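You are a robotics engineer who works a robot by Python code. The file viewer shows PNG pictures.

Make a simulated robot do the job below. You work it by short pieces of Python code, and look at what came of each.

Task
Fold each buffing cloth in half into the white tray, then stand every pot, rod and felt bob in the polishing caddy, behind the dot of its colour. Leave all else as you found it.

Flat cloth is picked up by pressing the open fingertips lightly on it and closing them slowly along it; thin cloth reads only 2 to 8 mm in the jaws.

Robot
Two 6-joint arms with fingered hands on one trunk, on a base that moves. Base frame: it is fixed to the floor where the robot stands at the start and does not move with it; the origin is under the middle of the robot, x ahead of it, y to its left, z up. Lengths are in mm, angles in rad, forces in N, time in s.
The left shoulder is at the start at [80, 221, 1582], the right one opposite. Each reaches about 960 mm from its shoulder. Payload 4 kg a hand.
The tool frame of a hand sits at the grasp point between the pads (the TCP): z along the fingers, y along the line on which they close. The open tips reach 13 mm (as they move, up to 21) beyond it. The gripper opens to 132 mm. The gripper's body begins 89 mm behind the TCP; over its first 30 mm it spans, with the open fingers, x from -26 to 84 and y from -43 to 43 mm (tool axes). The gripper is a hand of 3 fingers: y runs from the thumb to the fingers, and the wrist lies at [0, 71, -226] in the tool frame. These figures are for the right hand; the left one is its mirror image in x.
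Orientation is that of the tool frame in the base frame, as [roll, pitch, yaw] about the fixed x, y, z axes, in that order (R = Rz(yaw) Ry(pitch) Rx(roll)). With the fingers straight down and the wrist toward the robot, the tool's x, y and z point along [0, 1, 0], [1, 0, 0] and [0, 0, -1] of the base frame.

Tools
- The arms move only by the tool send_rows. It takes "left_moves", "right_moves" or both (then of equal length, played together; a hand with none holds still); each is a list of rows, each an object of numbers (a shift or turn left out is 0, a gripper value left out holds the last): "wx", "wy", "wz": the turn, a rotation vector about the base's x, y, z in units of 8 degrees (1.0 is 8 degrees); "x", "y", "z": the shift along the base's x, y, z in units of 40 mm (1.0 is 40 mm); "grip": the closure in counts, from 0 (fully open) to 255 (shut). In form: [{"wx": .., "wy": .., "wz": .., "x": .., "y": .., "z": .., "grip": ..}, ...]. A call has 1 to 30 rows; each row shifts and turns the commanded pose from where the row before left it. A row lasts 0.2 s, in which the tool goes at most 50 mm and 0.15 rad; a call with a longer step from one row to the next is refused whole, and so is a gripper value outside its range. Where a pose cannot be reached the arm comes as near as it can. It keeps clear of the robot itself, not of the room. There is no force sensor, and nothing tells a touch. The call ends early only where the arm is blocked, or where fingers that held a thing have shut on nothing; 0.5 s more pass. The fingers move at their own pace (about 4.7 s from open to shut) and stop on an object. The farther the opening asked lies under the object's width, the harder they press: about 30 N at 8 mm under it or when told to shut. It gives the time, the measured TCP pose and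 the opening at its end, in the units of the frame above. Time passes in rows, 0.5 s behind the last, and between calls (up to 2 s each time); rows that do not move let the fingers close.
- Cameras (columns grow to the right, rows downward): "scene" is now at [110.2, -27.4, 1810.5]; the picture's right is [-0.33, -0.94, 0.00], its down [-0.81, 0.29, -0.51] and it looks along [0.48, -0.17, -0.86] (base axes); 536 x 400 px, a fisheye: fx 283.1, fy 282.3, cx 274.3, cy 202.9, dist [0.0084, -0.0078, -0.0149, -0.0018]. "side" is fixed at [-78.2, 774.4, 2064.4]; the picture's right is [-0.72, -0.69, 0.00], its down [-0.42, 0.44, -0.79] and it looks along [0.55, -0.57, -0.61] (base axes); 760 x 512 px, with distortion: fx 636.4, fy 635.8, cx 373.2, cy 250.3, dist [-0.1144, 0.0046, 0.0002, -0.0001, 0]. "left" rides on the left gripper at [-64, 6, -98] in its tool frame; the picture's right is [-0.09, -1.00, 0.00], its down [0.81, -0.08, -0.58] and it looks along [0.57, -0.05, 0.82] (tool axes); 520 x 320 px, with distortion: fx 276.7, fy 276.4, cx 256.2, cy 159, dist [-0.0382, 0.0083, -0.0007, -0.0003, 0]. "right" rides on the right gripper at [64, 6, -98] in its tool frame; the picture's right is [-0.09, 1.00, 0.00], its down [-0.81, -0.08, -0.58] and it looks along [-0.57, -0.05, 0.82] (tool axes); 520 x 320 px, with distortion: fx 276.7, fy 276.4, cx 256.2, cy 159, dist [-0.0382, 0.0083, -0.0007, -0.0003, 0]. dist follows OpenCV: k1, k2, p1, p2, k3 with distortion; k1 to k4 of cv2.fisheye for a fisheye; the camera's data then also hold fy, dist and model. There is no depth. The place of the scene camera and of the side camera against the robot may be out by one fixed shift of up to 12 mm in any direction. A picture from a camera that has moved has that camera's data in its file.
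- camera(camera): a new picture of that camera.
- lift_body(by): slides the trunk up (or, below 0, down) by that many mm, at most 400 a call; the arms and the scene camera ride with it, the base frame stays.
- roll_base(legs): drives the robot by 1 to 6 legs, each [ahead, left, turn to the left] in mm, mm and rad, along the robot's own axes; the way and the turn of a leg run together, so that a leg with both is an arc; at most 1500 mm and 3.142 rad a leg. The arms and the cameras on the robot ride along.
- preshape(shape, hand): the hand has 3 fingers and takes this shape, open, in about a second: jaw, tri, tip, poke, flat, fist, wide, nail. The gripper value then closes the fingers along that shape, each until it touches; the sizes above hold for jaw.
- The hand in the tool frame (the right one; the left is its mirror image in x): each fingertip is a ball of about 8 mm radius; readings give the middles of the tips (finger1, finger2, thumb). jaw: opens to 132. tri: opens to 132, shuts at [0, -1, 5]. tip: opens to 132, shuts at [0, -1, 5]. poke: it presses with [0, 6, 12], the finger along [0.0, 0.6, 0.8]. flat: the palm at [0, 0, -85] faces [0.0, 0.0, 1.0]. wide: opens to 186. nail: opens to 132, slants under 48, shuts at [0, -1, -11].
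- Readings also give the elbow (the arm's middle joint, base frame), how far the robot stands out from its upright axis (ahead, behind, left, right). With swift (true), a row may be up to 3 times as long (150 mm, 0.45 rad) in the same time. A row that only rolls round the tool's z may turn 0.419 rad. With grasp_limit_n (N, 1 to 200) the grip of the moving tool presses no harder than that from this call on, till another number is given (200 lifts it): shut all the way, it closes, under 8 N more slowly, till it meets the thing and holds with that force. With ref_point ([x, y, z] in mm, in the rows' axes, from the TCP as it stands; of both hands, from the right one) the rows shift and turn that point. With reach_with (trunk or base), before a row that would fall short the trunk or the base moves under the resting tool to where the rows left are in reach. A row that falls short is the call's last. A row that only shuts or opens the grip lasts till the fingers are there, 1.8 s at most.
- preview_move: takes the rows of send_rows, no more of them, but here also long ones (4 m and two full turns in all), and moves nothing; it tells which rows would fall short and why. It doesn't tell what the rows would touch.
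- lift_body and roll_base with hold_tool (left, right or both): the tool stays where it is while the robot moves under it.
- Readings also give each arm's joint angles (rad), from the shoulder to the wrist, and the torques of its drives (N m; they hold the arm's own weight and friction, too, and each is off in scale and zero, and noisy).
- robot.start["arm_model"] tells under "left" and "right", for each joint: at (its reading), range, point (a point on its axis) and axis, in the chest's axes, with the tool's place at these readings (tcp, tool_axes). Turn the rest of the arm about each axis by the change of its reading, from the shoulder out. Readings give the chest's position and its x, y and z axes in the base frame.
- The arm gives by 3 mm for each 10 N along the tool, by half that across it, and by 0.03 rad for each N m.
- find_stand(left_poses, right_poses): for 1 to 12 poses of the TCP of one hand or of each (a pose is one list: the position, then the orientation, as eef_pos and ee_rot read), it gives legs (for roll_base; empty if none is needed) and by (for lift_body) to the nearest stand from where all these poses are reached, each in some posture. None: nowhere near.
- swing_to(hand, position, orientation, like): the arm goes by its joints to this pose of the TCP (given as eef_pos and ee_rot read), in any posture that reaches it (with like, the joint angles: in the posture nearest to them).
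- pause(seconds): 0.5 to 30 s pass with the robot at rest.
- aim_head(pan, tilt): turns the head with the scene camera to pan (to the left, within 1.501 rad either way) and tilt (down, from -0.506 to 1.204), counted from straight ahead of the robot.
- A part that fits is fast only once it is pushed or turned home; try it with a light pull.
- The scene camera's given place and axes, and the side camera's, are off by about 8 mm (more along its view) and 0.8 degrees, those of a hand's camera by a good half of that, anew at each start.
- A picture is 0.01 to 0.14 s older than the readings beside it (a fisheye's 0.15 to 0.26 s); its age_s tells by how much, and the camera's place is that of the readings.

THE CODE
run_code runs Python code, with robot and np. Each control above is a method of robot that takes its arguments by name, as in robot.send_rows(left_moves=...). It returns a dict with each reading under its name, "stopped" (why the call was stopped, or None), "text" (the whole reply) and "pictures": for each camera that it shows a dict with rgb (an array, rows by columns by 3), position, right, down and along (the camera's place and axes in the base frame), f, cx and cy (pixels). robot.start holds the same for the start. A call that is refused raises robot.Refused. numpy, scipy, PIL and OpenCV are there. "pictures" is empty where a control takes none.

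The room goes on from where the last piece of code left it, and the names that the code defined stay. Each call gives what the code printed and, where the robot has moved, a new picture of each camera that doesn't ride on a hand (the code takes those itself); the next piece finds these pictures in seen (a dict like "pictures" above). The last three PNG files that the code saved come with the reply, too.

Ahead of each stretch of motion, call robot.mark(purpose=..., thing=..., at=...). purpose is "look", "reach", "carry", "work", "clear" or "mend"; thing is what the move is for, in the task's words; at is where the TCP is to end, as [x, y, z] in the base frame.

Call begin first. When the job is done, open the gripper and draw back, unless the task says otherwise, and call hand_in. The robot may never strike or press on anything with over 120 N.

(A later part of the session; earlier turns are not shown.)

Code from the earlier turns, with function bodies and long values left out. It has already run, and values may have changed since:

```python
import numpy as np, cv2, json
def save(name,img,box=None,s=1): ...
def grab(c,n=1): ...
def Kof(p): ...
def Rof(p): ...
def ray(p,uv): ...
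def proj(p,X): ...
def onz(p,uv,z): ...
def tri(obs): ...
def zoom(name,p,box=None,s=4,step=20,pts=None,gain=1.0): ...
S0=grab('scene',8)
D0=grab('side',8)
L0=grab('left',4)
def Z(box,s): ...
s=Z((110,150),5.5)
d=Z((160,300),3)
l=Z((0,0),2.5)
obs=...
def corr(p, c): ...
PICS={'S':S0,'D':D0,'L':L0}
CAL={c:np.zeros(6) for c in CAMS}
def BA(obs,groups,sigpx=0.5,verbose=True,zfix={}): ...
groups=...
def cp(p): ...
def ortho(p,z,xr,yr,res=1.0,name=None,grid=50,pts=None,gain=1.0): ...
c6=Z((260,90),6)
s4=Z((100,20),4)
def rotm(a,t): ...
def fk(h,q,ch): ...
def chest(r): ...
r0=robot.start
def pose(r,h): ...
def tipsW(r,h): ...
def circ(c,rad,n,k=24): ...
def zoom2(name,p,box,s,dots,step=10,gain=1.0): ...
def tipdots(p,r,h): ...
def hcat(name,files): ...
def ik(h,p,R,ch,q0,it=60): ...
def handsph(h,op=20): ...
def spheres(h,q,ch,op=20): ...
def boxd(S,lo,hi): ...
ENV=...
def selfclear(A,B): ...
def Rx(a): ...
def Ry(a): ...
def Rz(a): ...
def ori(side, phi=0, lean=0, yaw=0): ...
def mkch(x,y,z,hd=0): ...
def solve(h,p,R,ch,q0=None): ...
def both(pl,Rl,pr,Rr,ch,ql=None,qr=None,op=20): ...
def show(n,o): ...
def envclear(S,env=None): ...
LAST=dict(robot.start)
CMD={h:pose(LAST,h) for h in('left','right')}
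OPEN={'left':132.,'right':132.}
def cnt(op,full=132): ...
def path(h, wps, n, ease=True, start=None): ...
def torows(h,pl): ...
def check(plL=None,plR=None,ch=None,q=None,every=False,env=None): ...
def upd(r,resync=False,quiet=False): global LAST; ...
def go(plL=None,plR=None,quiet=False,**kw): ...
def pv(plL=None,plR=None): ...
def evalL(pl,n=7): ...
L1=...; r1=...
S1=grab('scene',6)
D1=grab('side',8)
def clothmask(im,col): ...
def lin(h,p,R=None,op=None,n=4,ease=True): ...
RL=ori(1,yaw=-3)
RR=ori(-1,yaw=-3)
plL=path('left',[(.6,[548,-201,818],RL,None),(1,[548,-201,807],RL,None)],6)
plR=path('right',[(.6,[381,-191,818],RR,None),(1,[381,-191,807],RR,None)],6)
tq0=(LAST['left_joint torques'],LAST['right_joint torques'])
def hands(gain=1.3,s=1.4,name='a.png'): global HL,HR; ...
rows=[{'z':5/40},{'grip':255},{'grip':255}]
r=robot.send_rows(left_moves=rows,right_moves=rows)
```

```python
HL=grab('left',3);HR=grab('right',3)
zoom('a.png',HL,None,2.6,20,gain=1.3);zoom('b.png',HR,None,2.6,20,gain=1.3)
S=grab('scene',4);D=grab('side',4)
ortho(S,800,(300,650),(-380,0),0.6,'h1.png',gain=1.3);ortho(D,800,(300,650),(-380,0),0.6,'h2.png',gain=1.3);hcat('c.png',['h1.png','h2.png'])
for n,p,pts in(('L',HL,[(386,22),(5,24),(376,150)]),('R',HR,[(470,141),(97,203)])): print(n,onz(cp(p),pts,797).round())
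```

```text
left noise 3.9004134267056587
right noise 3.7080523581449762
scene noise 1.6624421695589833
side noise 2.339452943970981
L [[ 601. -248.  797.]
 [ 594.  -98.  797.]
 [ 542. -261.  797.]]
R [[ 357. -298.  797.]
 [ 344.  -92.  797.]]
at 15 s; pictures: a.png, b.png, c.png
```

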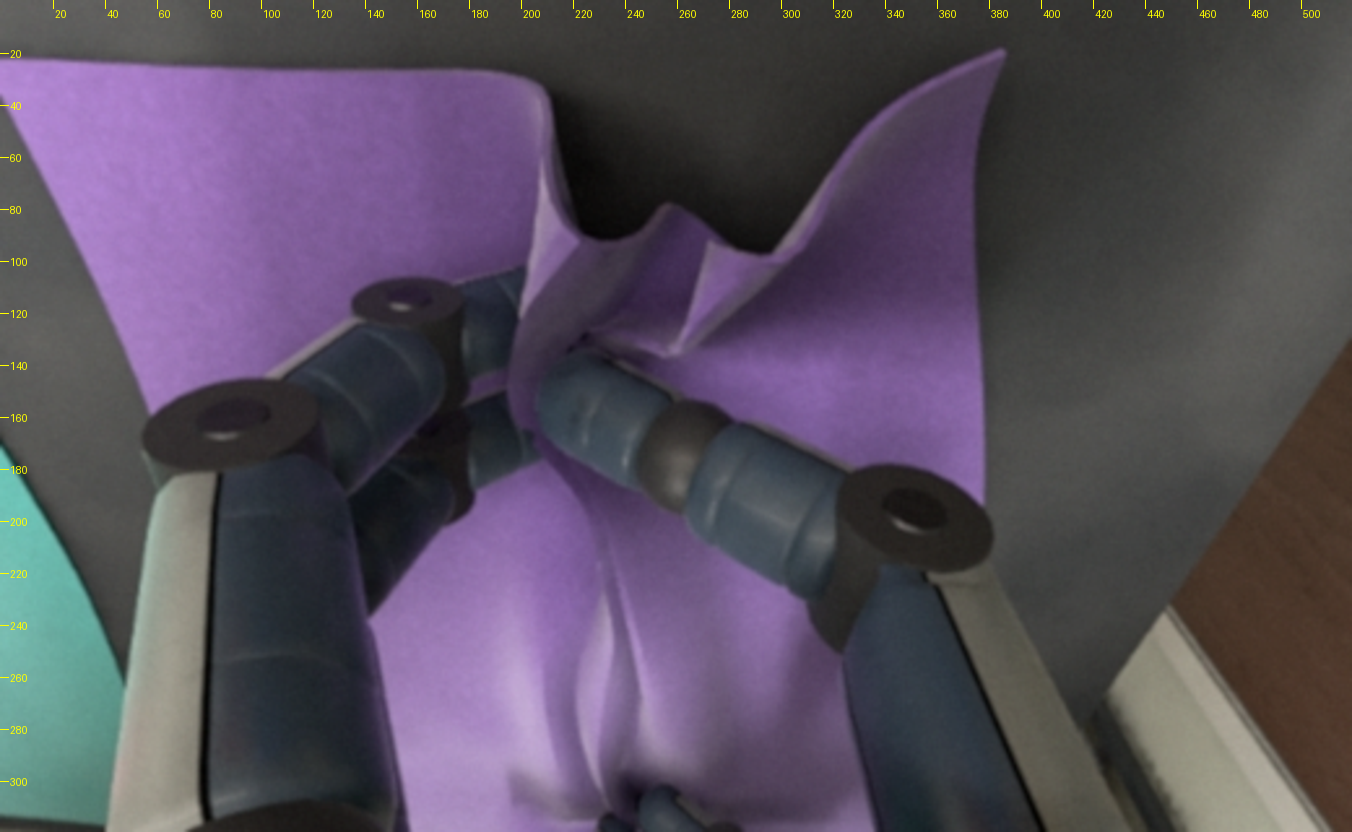

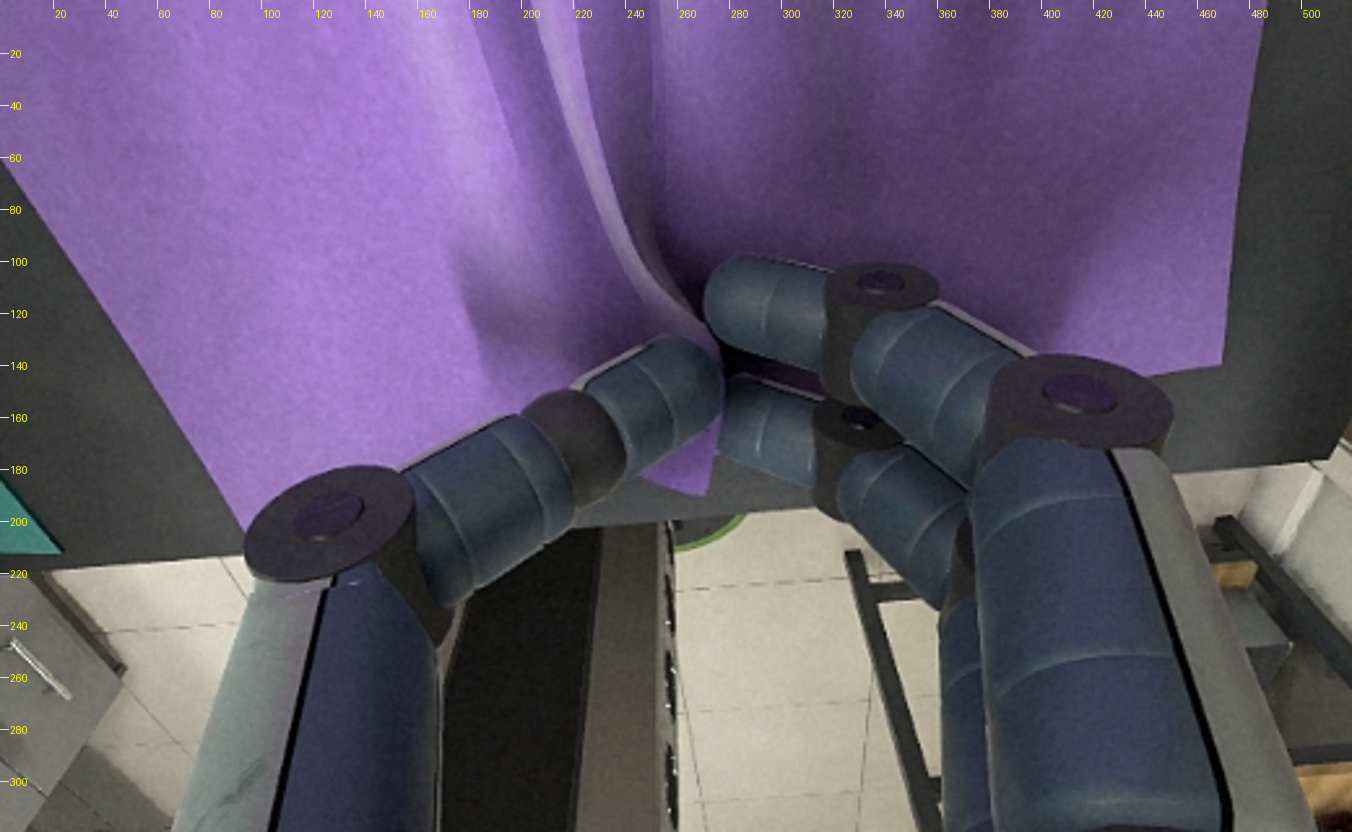

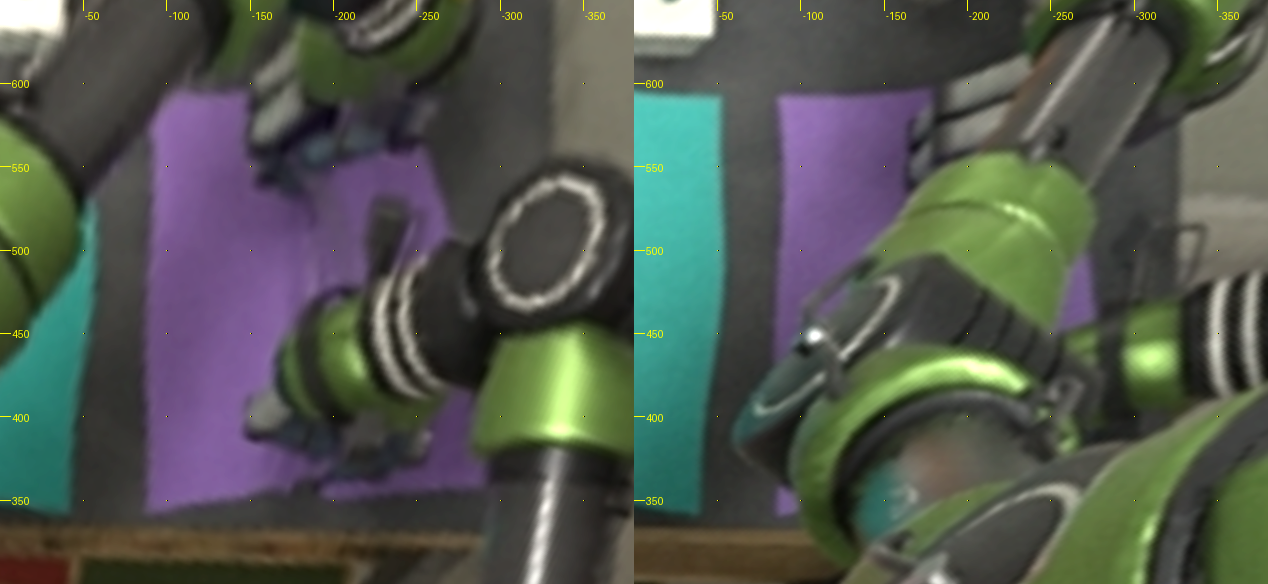

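```python
robot.mark(purpose='work',thing='purple buffing cloth',at=[548,-201,950])
plL=path('left',[(.3,[548,-201,832],None,None),(1,[548,-205,950],None,None)],10)
plR=path('right',[(.3,[381,-191,832],None,None),(1,[381,-191,950],None,None)],10)
check(plL,plR); r=go(plL,plR); hands()
S=grab('scene',3);D=grab('side',3)
zoom('h1.png',S,(220,140,350,280),5,20,gain=1.3);zoom('h2.png',D,(400,260,560,440),4,20,gain=1.3);hcat('c.png',['h1.png','h2.png'])
```

```text
{'eL': (82, 'shelfM', 'row', 8), 'eR': (87, 'tab', 'row', 0), 'self': (35, 15, 18, 'row', 0), 'mL': (0.58, 'row', 9), 'mR': (-0.03, 'row', 9), 'dq': (0.06, 6)} steps [(21, 0.0), (21, 0.0)]
left [ 548.1 -205.2  949.1] err [ 0.1 -0.2 -0.9] [-0.2 -0.2  0.2] open 12.5 [[-11.9, 24.4, 4.3], [12.1, 26.2, 3.9], [-0.5, 15.1, -6.0]]
right [ 379.6 -189.2  940.6] err [-1.4  1.8 -9.4] [ 0.2 -0.1 -0.5] open 10.2 [[12.0, 11.8, 4.2], [-12.4, 12.3, 3.0], [0.0, 1.2, -3.4]]
t 18.4 stopped None chest [2.9, -1.4, 1402.5] base [1.0, -1.6, 0.001]
scene noise 1.6538452693445667
side noise 2.338505157773047
at 19 s; pictures: scene, side, a.png, c.png
```

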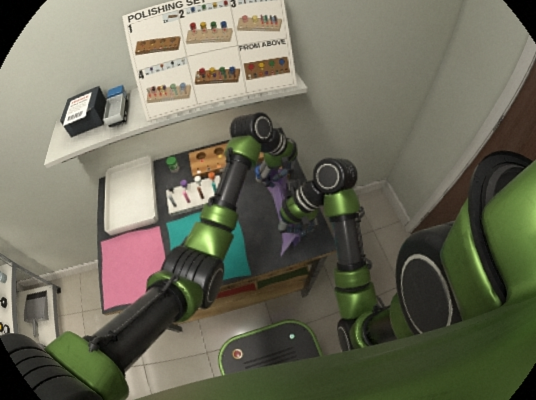

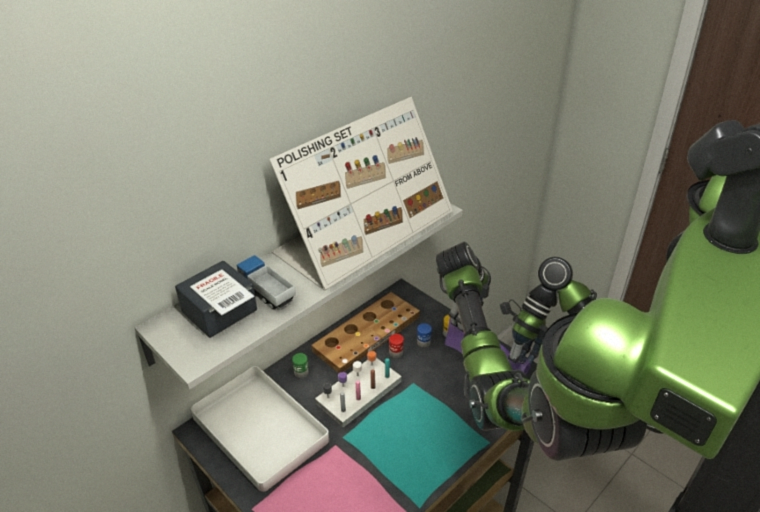

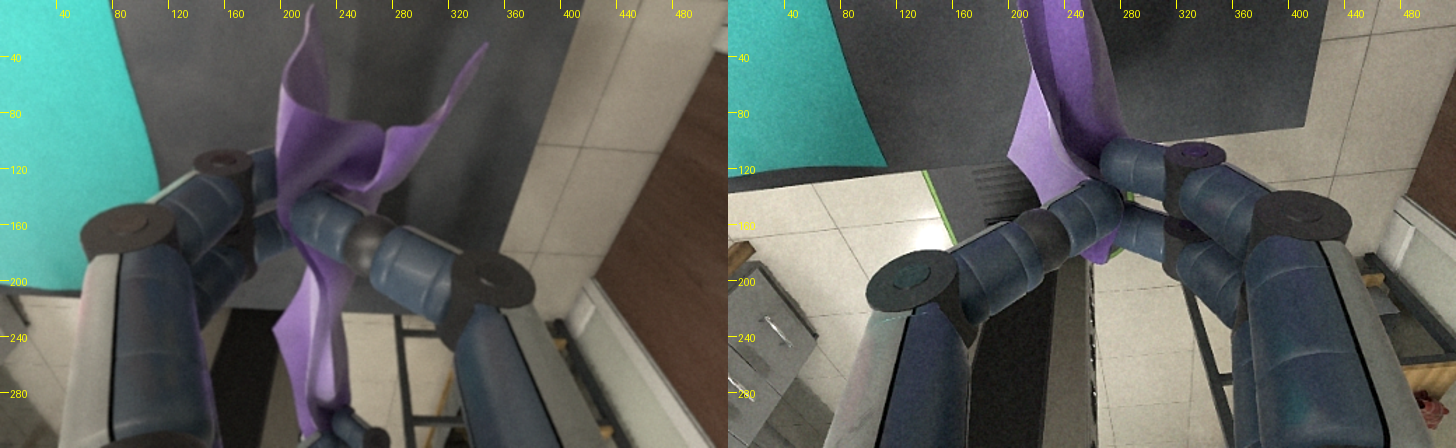

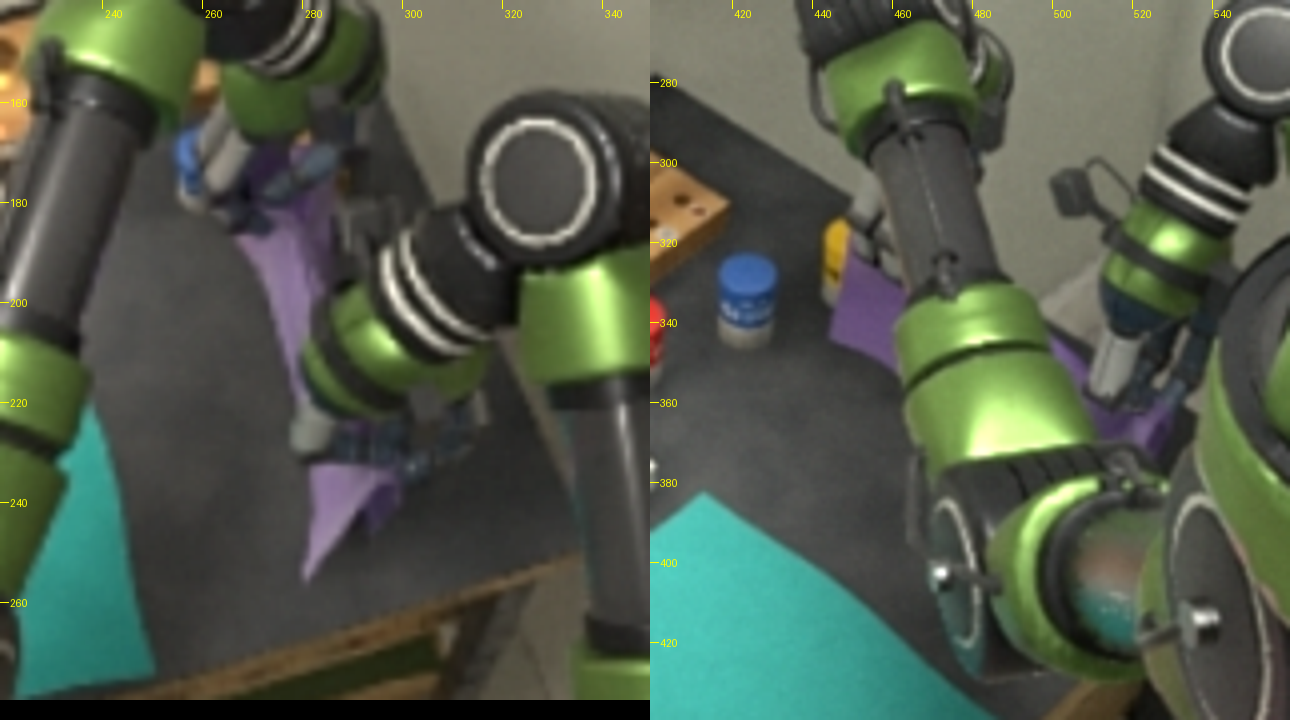

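```python
X=BA(obs,groups,verbose=False,zfix={'table':799.5}); print({k:(v[:3].round(1),np.degrees(v[3:]).round(2)) for k,v in CAL.items()})
def toolpt(p,r,h,uv,x):
    q=cp(p); t,T=pose(r,h); o=(q['position']-t)@T; dd=ray(q,uv)[0]@T; return (o+dd*(x-o[0])/dd[0]).round()
for n,uv,x in(('f mid',(88,159),-22),('f dist',(156,115),-21),('t mid',(351,196),-11),('t dist',(268,177),-9)): print('closed L',n,toolpt(HL,LAST,'left',uv,x))
for n,uv,x in(('f mid',(413,150),22),('f dist',(334,109),21),('t mid',(128,199),11),('t dist',(221,168),9)): print('closed R',n,toolpt(HR,LAST,'right',uv,x))
for n,uv,x in(('f mid',l(152,410),-22),('f dist',l(308,288),-21),('t mid',l(1138,562),-11),('t dist',l(942,435),-9)): print('69 L',n,toolpt(L1,r1,'left',uv,x))
for n,uv,x in(('f mid',l(127,423),-22),('f dist',l(186,288),-21),('t mid',l(1130,556),-11),('t dist',l(1052,432),-9)): print('132 L',n,toolpt(L0,r0,'left',uv,x))
for n,o in {'trayNR':[(S0,s(343,490)),(D0,d(503,392)),(L0,l(720,215))],'trayNL':[(S0,s(94,549)),(D0,d(300,548)),(L0,l(668,516))],'trayFR':[(D0,d(287,199)),(L0,l(91,151))],'shelfR':[(S0,s4(812,448)),(D0,c6(1217,719))]}.items():
    print(n,tri([(cp(p),np.array(uv)) for p,uv in o]))
ortho(D1,837,(590,940),(170,480),0.5,'h1.png');ortho(S1,837,(590,940),(170,480),0.5,'h2.png');hcat('a.png',['h1.png','h2.png'])
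ortho(L0,837,(590,940),(170,480),0.5,'h1.png');ortho(D1,801,(590,940),(170,480),0.5,'h2.png');hcat('b.png',['h1.png','h2.png'])
```

```text
{'scene': (array([ 3.4,  5.1, -4. ]), array([-0.63,  0.14, -0.09])), 'side': (array([-1.9,  3.1,  6.5]), array([-0.36, -0.25,  0.22])), 'left': (array([-1.1,  0. , -7.1]), array([ 0.08, -0.22,  0.03])), 'right': (array([ 0.9,  1.3, -4.8]), array([-0.07,  0.13, -0.03]))}
closed L f mid [-22.  48. -45.]
closed L f dist [-21.  39. -15.]
closed L t mid [-11. -28. -40.]
closed L t dist [ -9.  -2. -31.]
closed R f mid [ 22.  44. -44.]
closed R f dist [ 21.  31. -14.]
closed R t mid [ 11. -37. -43.]
closed R t dist [  9. -10. -28.]
69 L f mid [-22.  54. -48.]
69 L f dist [-21.  50. -17.]
69 L t mid [-11. -57. -50.]
69 L t dist [ -9. -43. -24.]
132 L f mid [-22.  56. -49.]
132 L f dist [-21.  67. -18.]
132 L t mid [-11. -57. -48.]
132 L t dist [ -9. -62. -20.]
trayNR (array([621.2, 212.3, 834.3]), [array([-0.8, -0.7]), array([1.1, 1. ]), array([ 0.2, -1.7])])
trayNL (array([626.1, 407.6, 837.8]), [array([0.1, 0.3]), array([0.9, 0.1]), array([-1.6,  1. ])])
trayFR (array([900.3, 207.2, 838.4]), [array([-0.2, -0.3]), array([ 1.2, -0.1])])
shelfR (array([ 689.7, -334.9, 1149.1]), [array([0., 0.]), array([-0., -0.])])
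at 19 s; pictures: a.png, b.png
```

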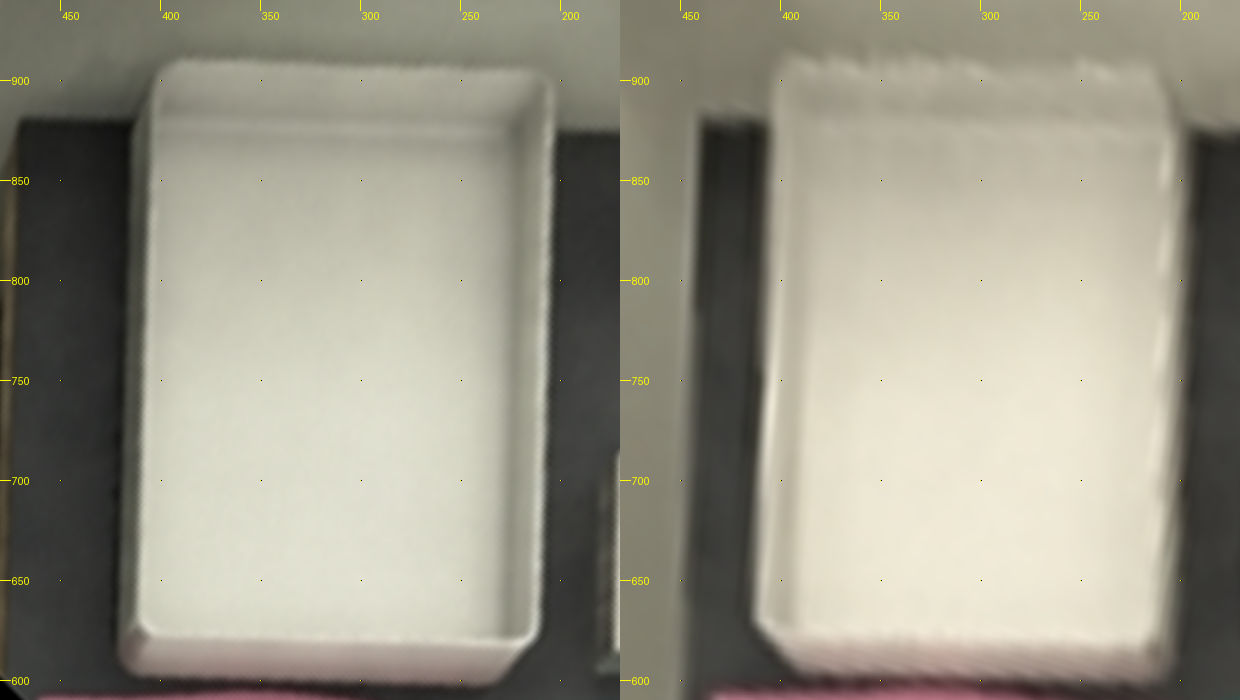

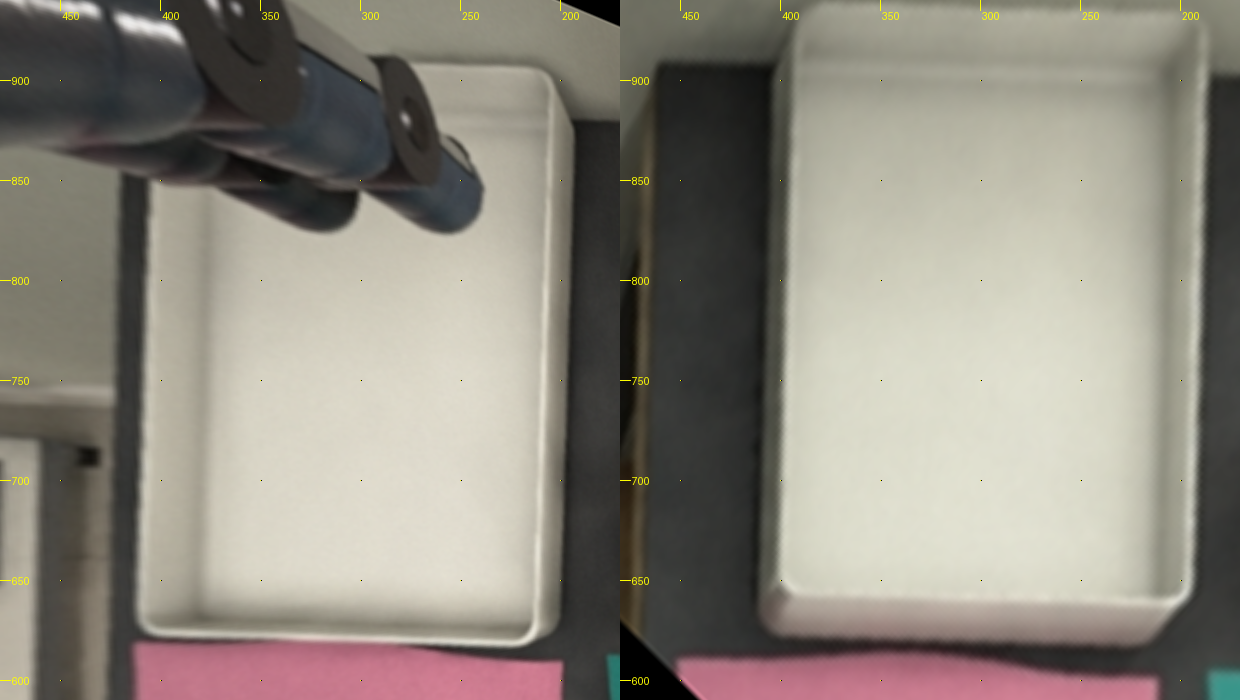

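```python
X=BA(obs,groups,verbose=False,zfix={'table':797})
ZT=799
ENV.update({'wall':([906,-900,0],[1000,900,2000]),'trayL':([620,402,790],[908,411,837]),'trayR':([620,204,790],[908,213,837]),'trayN':([619,207,790],[626,410,837]),'trayF':([902,204,790],[908,406,837]),'shelfL':([700,120,1130],[910,475,1152])})
def handsph(h,op=20):
    sx=1 if h=='right' else -1; yt=op/2+8; S=[]
    for x,sg in((12,1),(-12,1),(0,-1)):
        yd=np.interp(yt,[8,43,74],[30,50,67]); ym=np.interp(yt,[8,43,74],[45,55,57])
        if sg<0: yd-=6
        S+= [(x,sg*yt,5,9),(x,sg*yd,-16,11),(x,sg*(yd+ym)/2,-31,11),(x,sg*ym,-47,13),(x,sg*(ym+30)/2,-66,13)]
    S+=[(0,0,-115,45),(0,10,-145,46),(0,28,-174,44),(sx*66,6,-108,22),(sx*45,6,-125,18)]
    return np.array(S,float)
PO={'left':np.array([0,20,-1.]),'right':np.array([0,6.5,0.])}
def pin(h,fr,p,R,op=None): return (fr,np.array(p,float)-R@PO[h],R,op)
upd(LAST,quiet=True)
for z in(1000,1040):
    show('a',both([560,40,z],ori(1,15,10),[393,50,z],ori(-1,15,5),mkch(0,0,1402),LAST['left_joint angles'],LAST['right_joint angles'],12))
    show('a0',both([560,-60,z],ori(1,15,10),[393,-50,z],ori(-1,15,5),mkch(0,0,1402),LAST['left_joint angles'],LAST['right_joint angles'],12))
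ch=mkch(55,280,1292)
for n,a,b in(('W1',([700,265,960],ori(1,18,30)),([533,275,960],ori(-1,14,12))),('W2',([838,250,922],ori(1,18,40)),([671,265,945],ori(-1,14,20))),('W3',([838,290,880],ori(1,18,37)),([671,307,890],ori(-1,14,23))),('W4',([838,343,828],ori(1,18,32)),([671,362,828],ori(-1,14,26)))):
    show(n,both(pin('left',0,*a)[1],a[1],pin('right',0,*b)[1],b[1],ch,LAST['left_joint angles'],LAST['right_joint angles'],12))
```

```text
a L [-0.17  0.23  1.92  0.8  -1.64  1.95] ok 0.37 (75, 'shelfM') | R [-0.71  0.04  2.24  0.32 -1.69  2.31] ok 0.32 (229, 'tab') | self (16, 25, 15)
a0 L [-0.39  0.29  1.83  0.68 -1.49  2.06] ok 0.52 (75, 'shelfM') | R [-0.43 -0.1   2.39  0.47 -1.78  2.12] ok 0.17 (237, 'rack') | self (29, 16, 18)
a L [-0.17  0.28  1.98  0.81 -1.71  2.03] ok 0.29 (74, 'shelfM') | R [-0.71  0.11  2.3   0.33 -1.81  2.35] ok 0.19 (220, 'tab') | self (15, 25, 14)
a0 L [-0.39  0.34  1.88  0.68 -1.57  2.13] ok 0.43 (74, 'shelfM') | R [-0.43 -0.02  2.46  0.49 -1.91  2.19] ok 0.1 (238, 'tab') | self (29, 16, 18)
W1 L [-0.17  0.44  1.69  1.07 -1.41  1.96] ok 0.6 (18, 'shelfL') | R [-0.52  0.31  2.14  0.36 -2.    2.21] ok 0.01 (85, 'tab') | self (20, 16, 18)
W2 L [-0.12  0.79  0.87  1.38 -1.23  1.49] ok 0.78 (11, 'shelfL') | R [-0.43  0.57  1.65  0.26 -1.88  1.99] ok 0.13 (29, 'shelfL') | self (23, 16, 18)
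W3 L [-0.07  0.79  0.79  1.36 -1.27  1.39] ok 0.74 (16, 'wall') | R [-0.52  0.56  1.48  0.18 -1.72  2.01] ok 0.29 (28, 'shelfL') | self (17, 16, 18)
W4 L [-0.    0.82  0.62  1.31 -1.29  1.24] ok 0.59 (6, 'trayL') | R [-0.61  0.62  1.19  0.1  -1.51  2.06] ok 0.5 (-8, 'trayL') | self (-3, 24, 17)
at 19 s; pictures: none, as the robot has not moved
```

```python
CMD['right']=(CMD['right'][0],CMD['right'][1])
print(robot.preview_move(right_moves=[{'z':0.0}])['text'], tipsW(LAST,'right').round())
plL=path('left',[pin('left',1,[550,-25,1050],ori(1,16,15))],9)
plR=path('right',[pin('right',.3,[383,-160,965],ori(-1,9,0)),pin('right',1,[383,-15,1050],ori(-1,16,3))],9)
check(plL,plR); pv(plL,plR)
```

```text
every row is in reach
right fingertips at the last pose, as now bent (base frame): [[391.0, -202.0, 937.0], [367.0, -200.0, 937.0], [380.0, -190.0, 943.0]] [[ 391. -202.  936.]
 [ 366. -201.  938.]
 [ 380. -190.  944.]]
{'eL': (70, 'shelfM', 'row', 3), 'eR': (224, 'tab', 'row', 0), 'self': (27, 16, 18, 'row', 8), 'mL': (0.44, 'row', 8), 'mR': (-0.0, 'row', 0), 'dq': (0.11, 5)} steps [(27, 0.054), (32, 0.067)]
every row is in reach
at 19 s; pictures: scene, side
```

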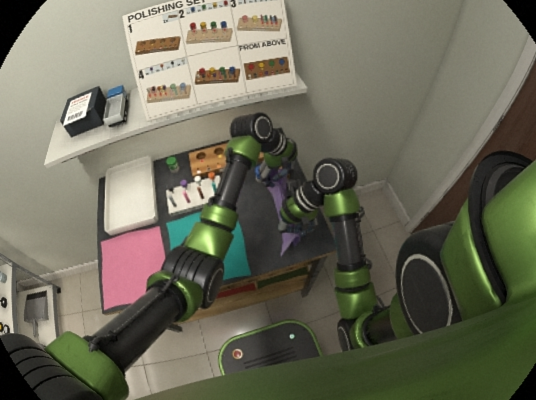

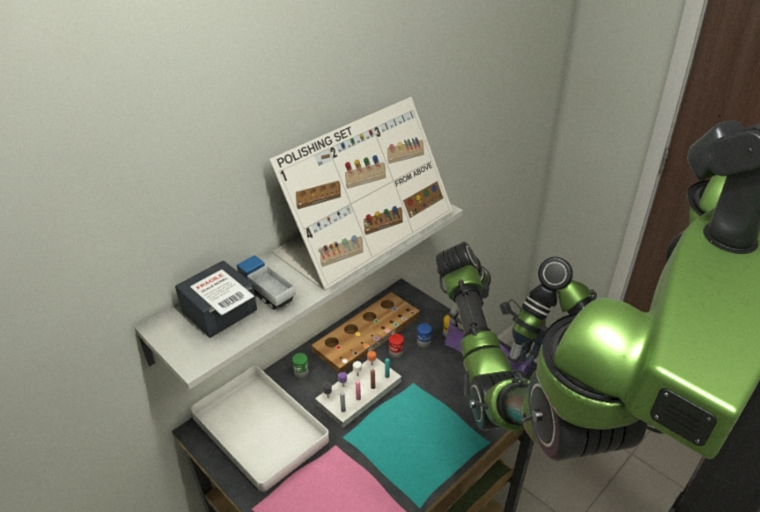

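```python
CMD['right']=pose(LAST,'right')
plR=path('right',[pin('right',.3,[383,-160,960],ori(-1,9,0)),pin('right',1,[383,-15,1050],ori(-1,16,3))],9)
robot.mark(purpose='carry',thing='purple buffing cloth',at=[838,330,840])
r=go(plL,plR)
if not r['stopped']:
    r=upd(robot.roll_base(legs=[[52,285,0]]),resync=True)
    r=upd(robot.lift_body(by=-100),resync=True); hands()
    robot.aim_head
```

```text
left [ 550.4  -44.1 1053.1] err [ 0.1  0.5 -1.1] [ 0.  -0.1 -0.1] open 12.2 [[-11.9, 24.4, 4.3], [12.1, 26.2, 3.9], [-0.5, 15.1, -6.0]]
right [ 383.1   -7.8 1049.9] err [0.1 0.7 0.2] [-0.2 -0.   0.1] open 10.0 [[12.0, 11.8, 4.2], [-12.4, 12.3, 3.0], [0.0, 1.2, -3.4]]
t 21.6 stopped None chest [2.7, 0.0, 1402.5] base [1.0, -1.6, 0.001]
left [ 603.9  239.2 1053.3] err [0. 0. 0.] [0. 0. 0.] open 12.2 [[-11.9, 24.4, 4.3], [12.1, 26.2, 3.9], [-0.5, 15.1, -6.0]]
right [ 436.5  277.  1049.4] err [0. 0. 0.] [0. 0. 0.] open 10.0 [[12.0, 11.8, 4.2], [-12.4, 12.3, 3.0], [0.0, 1.2, -3.4]]
t 24.2 stopped None chest [56.0, 285.1, 1402.5] base [51.7, 286.5, -0.002]
left [603.5 238.3 954.1] err [0. 0. 0.] [0. 0. 0.] open 12.2 [[-11.9, 24.4, 4.3], [12.1, 26.2, 3.9], [-0.5, 15.1, -6.0]]
right [436.8 275.7 950.2] err [0. 0. 0.] [0. 0. 0.] open 10.0 [[12.0, 11.8, 4.2], [-12.4, 12.3, 3.0], [0.0, 1.2, -3.4]]
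t 26.0 stopped None chest [55.8, 283.8, 1302.3] base [51.6, 286.4, -0.002]
at 26 s; pictures: scene, side, a.png
```

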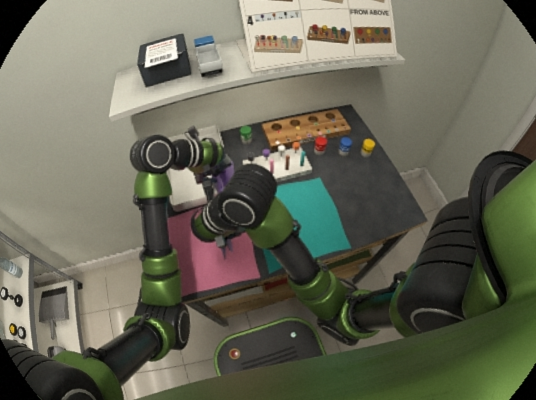

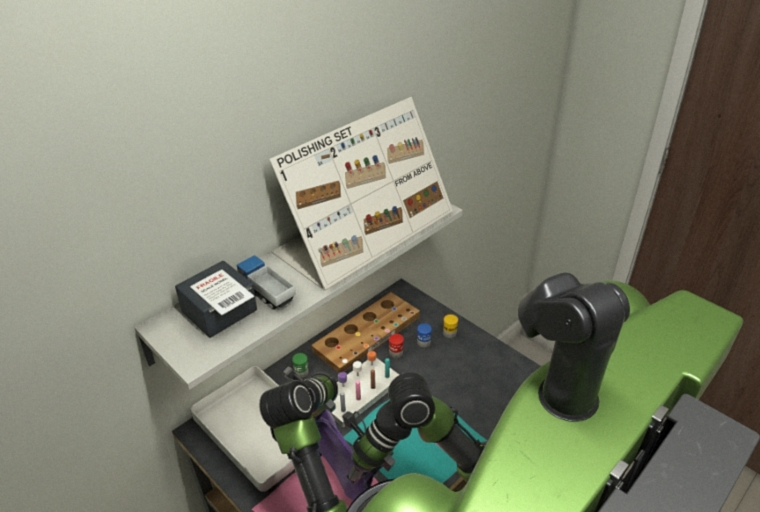

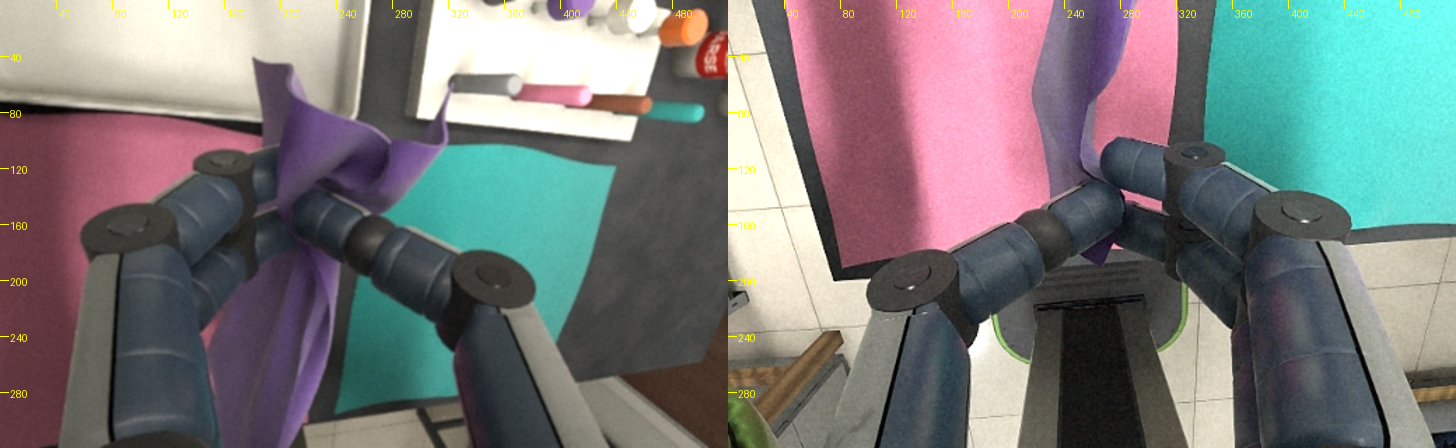

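```python
L3=grab('left',3);PICS['L3']=L3; R3=grab('right',3);PICS['R3']=R3; S3=grab('scene',4);PICS['S3']=S3
ks=['pinkFL','pinkFR','tealFR','tealNL','rackNL','rackNR','greytop','tealrod','orangebob']
zoom('a.png',L3,None,2.6,20,pts=proj(cp(L3),[X[k] for k in ks]))
zoom('b.png',R3,None,2,20,pts=proj(cp(R3),[X[k] for k in ['pinkNL','pinkNR','tealNL','tealNR']]))
plL=path('left',[pin('left',.4,[690,280,950],ori(1,18,32)),pin('left',1,[838,255,918],ori(1,18,42))],11)
plR=path('right',[pin('right',.4,[523,285,950],ori(-1,17,7)),pin('right',1,[671,268,942],ori(-1,15,12))],11)
q=check(plL,plR,every=True); pv(plL,plR)
```

```text
left noise 3.2852358546147644
right noise 3.708508476805494
scene noise 1.6591434819588986
0 {'eL': (56, 'shelfL'), 'eR': (118, 'tab'), 'self': (27, 16, 18), 'mL': (0.47,), 'mR': (0.14,)} [-0.29  0.31  1.94  0.83 -1.54  2.1 ] [-0.56  0.05  2.41  0.42 -1.86  2.27]
1 {'eL': (48, 'shelfL'), 'eR': (111, 'tab'), 'self': (28, 16, 18), 'mL': (0.5,), 'mR': (0.14,)} [-0.25  0.32  1.9   0.9  -1.51  2.06] [-0.55  0.09  2.36  0.41 -1.87  2.25]
2 {'eL': (42, 'shelfL'), 'eR': (104, 'tab'), 'self': (29, 16, 18), 'mL': (0.54,), 'mR': (0.14,)} [-0.2   0.34  1.84  0.98 -1.47  2.01] [-0.54  0.13  2.3   0.41 -1.87  2.23]
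3 {'eL': (42, 'shelfL'), 'eR': (99, 'tab'), 'self': (32, 16, 18), 'mL': (0.59,), 'mR': (0.15,)} [-0.16  0.37  1.76  1.07 -1.42  1.95] [-0.53  0.18  2.24  0.4  -1.86  2.2 ]
4 {'eL': (27, 'shelfL'), 'eR': (95, 'tab'), 'self': (33, 16, 18), 'mL': (0.63,), 'mR': (0.15,)} [-0.13  0.41  1.65  1.15 -1.38  1.88] [-0.5   0.24  2.16  0.4  -1.86  2.17]
5 {'eL': (9, 'shelfL'), 'eR': (95, 'tab'), 'self': (33, 16, 18), 'mL': (0.66,), 'mR': (0.15,)} [-0.12  0.47  1.53  1.19 -1.35  1.82] [-0.48  0.29  2.08  0.4  -1.86  2.14]
6 {'eL': (-9, 'shelfL'), 'eR': (79, 'shelfL'), 'self': (33, 16, 18), 'mL': (0.69,), 'mR': (0.16,)} [-0.11  0.53  1.4   1.24 -1.32  1.75] [-0.45  0.35  1.99  0.4  -1.85  2.11]
7 {'eL': (-7, 'shelfL'), 'eR': (61, 'shelfL'), 'self': (34, 16, 18), 'mL': (0.71,), 'mR': (0.17,)} [-0.1   0.6   1.25  1.29 -1.29  1.67] [-0.43  0.4   1.9   0.4  -1.83  2.07]
8 {'eL': (4, 'shelfL'), 'eR': (50, 'shelfL'), 'self': (34, 16, 18), 'mL': (0.74,), 'mR': (0.19,)} [-0.1   0.67  1.1   1.35 -1.27  1.58] [-0.41  0.45  1.82  0.4  -1.82  2.04]
9 {'eL': (14, 'shelfL'), 'eR': (46, 'shelfL'), 'self': (35, 16, 18), 'mL': (0.76,), 'mR': (0.2,)} [-0.1   0.74  0.94  1.4  -1.24  1.49] [-0.39  0.49  1.74  0.39 -1.81  2.01]
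10 {'eL': (16, 'wall'), 'eR': (31, 'shelfL'), 'self': (36, 16, 18), 'mL': (0.75,), 'mR': (0.21,)} [-0.11  0.81  0.79  1.44 -1.23  1.41] [-0.37  0.52  1.69  0.39 -1.8   1.99]
{'eL': (-9, 'shelfL', 'row', 6), 'eR': (31, 'shelfL', 'row', 10), 'self': (27, 16, 18, 'row', 0), 'mL': (0.47, 'row', 0), 'mR': (0.14, 'row', 0), 'dq': (0.16, 9)} steps [(27, 0.077), (27, 0.018)]
every row is in reach
at 26 s; pictures: scene, side, a.png, b.png
```

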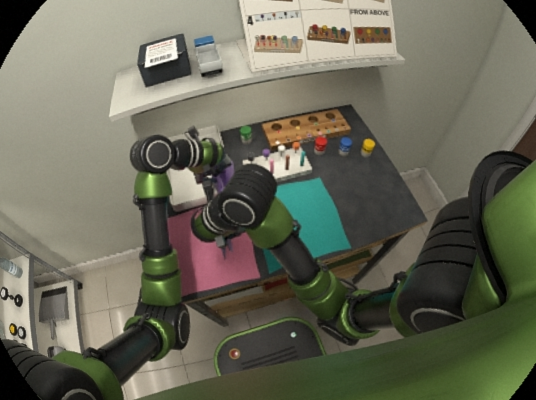

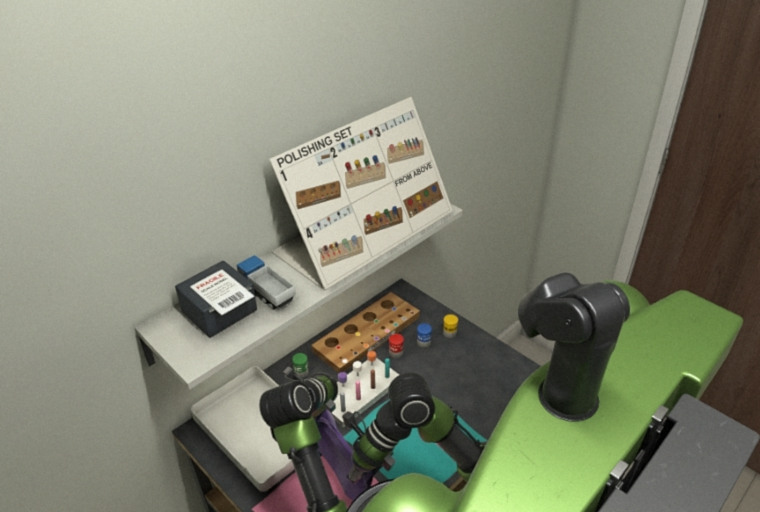

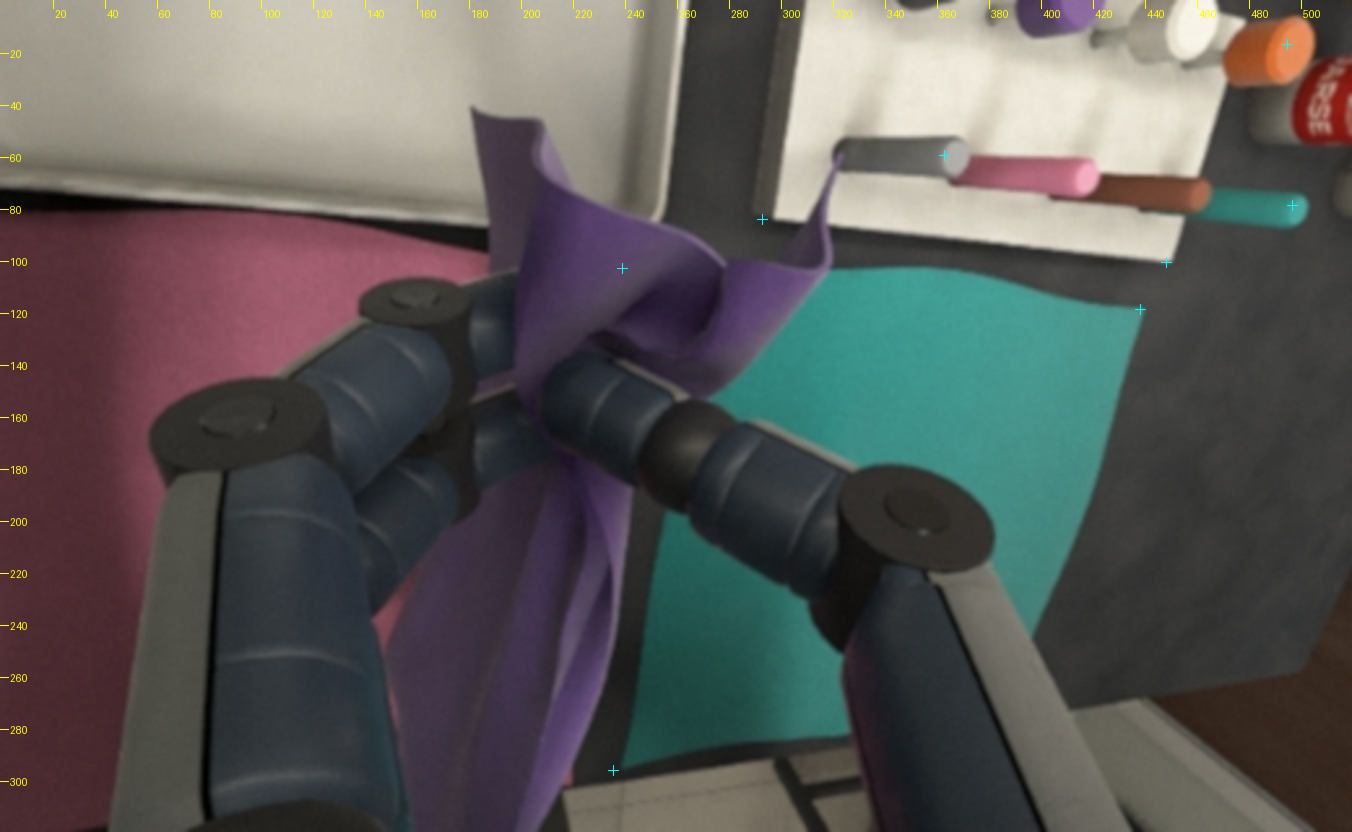

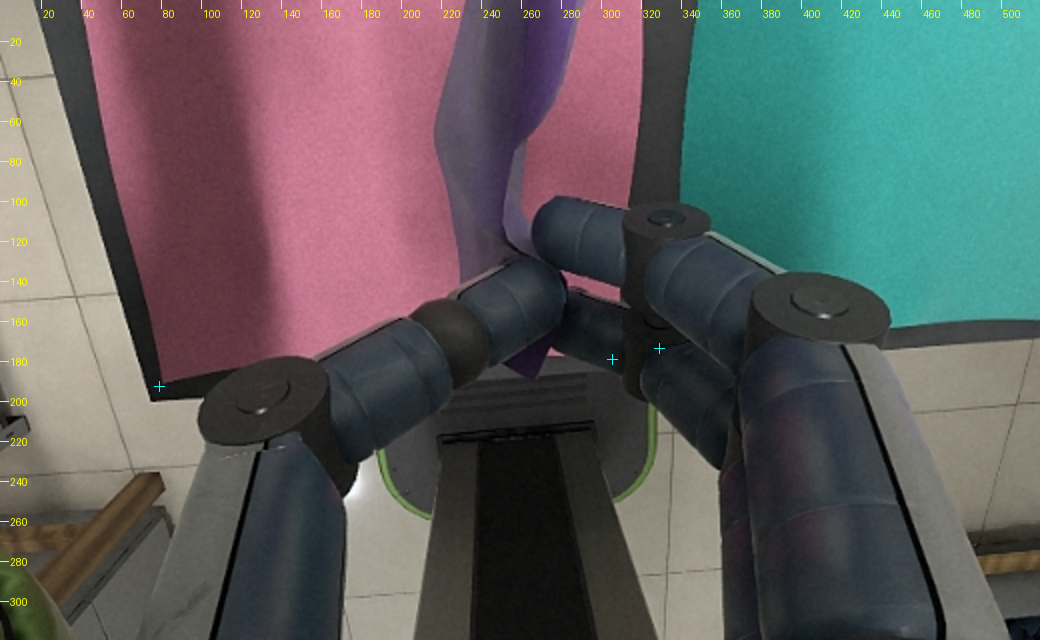

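```python
plL=path('left',[pin('left',.42,[685,285,932],ori(1,19,43)),pin('left',.7,[768,272,916],ori(1,19,45)),pin('left',1,[838,258,912],ori(1,19,45))],12)
plR=path('right',[pin('right',.42,[519,288,948],ori(-1,17,7)),pin('right',.7,[603,278,942],ori(-1,17,10)),pin('right',1,[673,268,936],ori(-1,15,12))],12)
q=check(plL,plR); pv(plL,plR)
r=go(plL,plR); hands()
```

```text
{'eL': (18, 'wall', 'row', 11), 'eR': (29, 'shelfL', 'row', 11), 'self': (27, 16, 18, 'row', 0), 'mL': (0.48, 'row', 0), 'mR': (0.14, 'row', 0), 'dq': (0.16, 6)} steps [(34, 0.116), (34, 0.019)]
every row is in reach
left [838.5 243.  923.9] err [ 0.2 -0.2 -1.6] [0.2 0.1 0.2] open 12.2 [[-11.9, 24.4, 4.3], [12.1, 26.2, 3.9], [-0.5, 15.1, -6.0]]
right [673.  275.  933.9] err [ 0.   0.6 -0.7] [ 0.3 -0.1  0.1] open 9.8 [[12.0, 11.8, 4.2], [-12.5, 12.0, 3.5], [0.0, 1.2, -3.4]]
t 29.1 stopped None chest [57.5, 284.2, 1302.2] base [51.6, 286.4, -0.002]
at 29 s; pictures: scene, side, a.png
```

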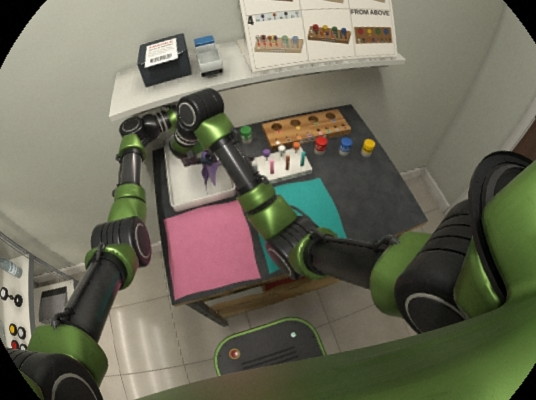

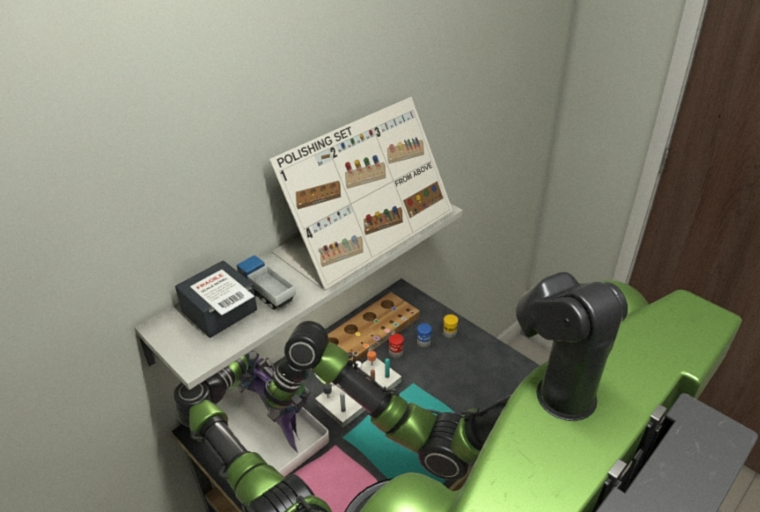

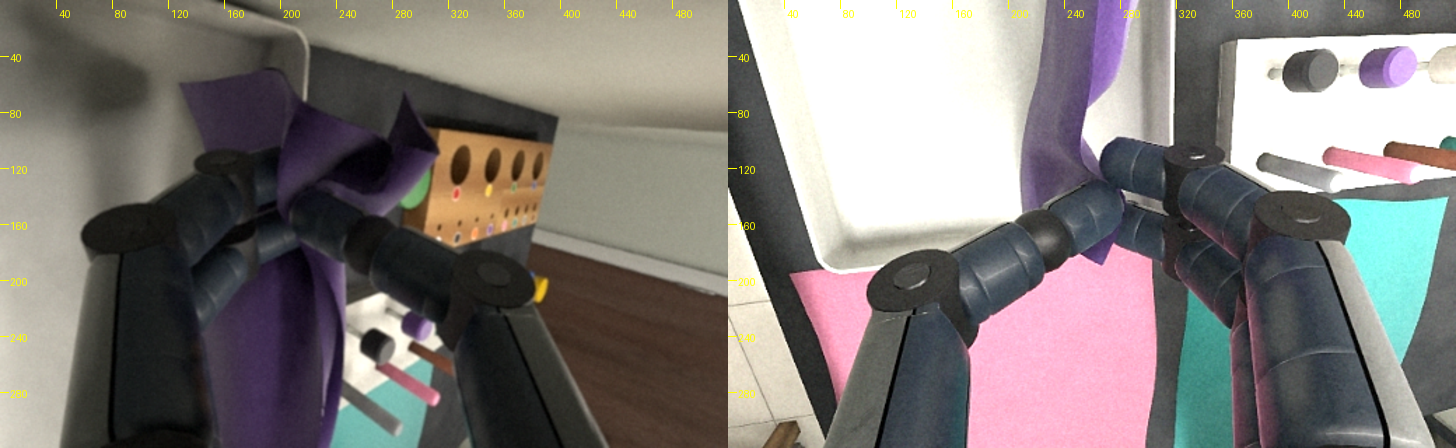

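```python
S=grab('scene',4);D=grab('side',4); L4=grab('left',3);R4=grab('right',3);PICS['L4']=L4;PICS['R4']=R4
zoom('h1.png',S,(155,115,260,220),6.5,10,gain=1.2);zoom('h2.png',D,(210,340,340,480),5,10,gain=1.2);hcat('a.png',['h1.png','h2.png'])
zoom('b.png',L4,None,2.6,20,gain=1.6)
```

```text
scene noise 1.6595064412006253
side noise 2.340368276837065
left noise 2.937132496035644
right noise 4.683584865579555
at 30 s; pictures: a.png, b.png
```

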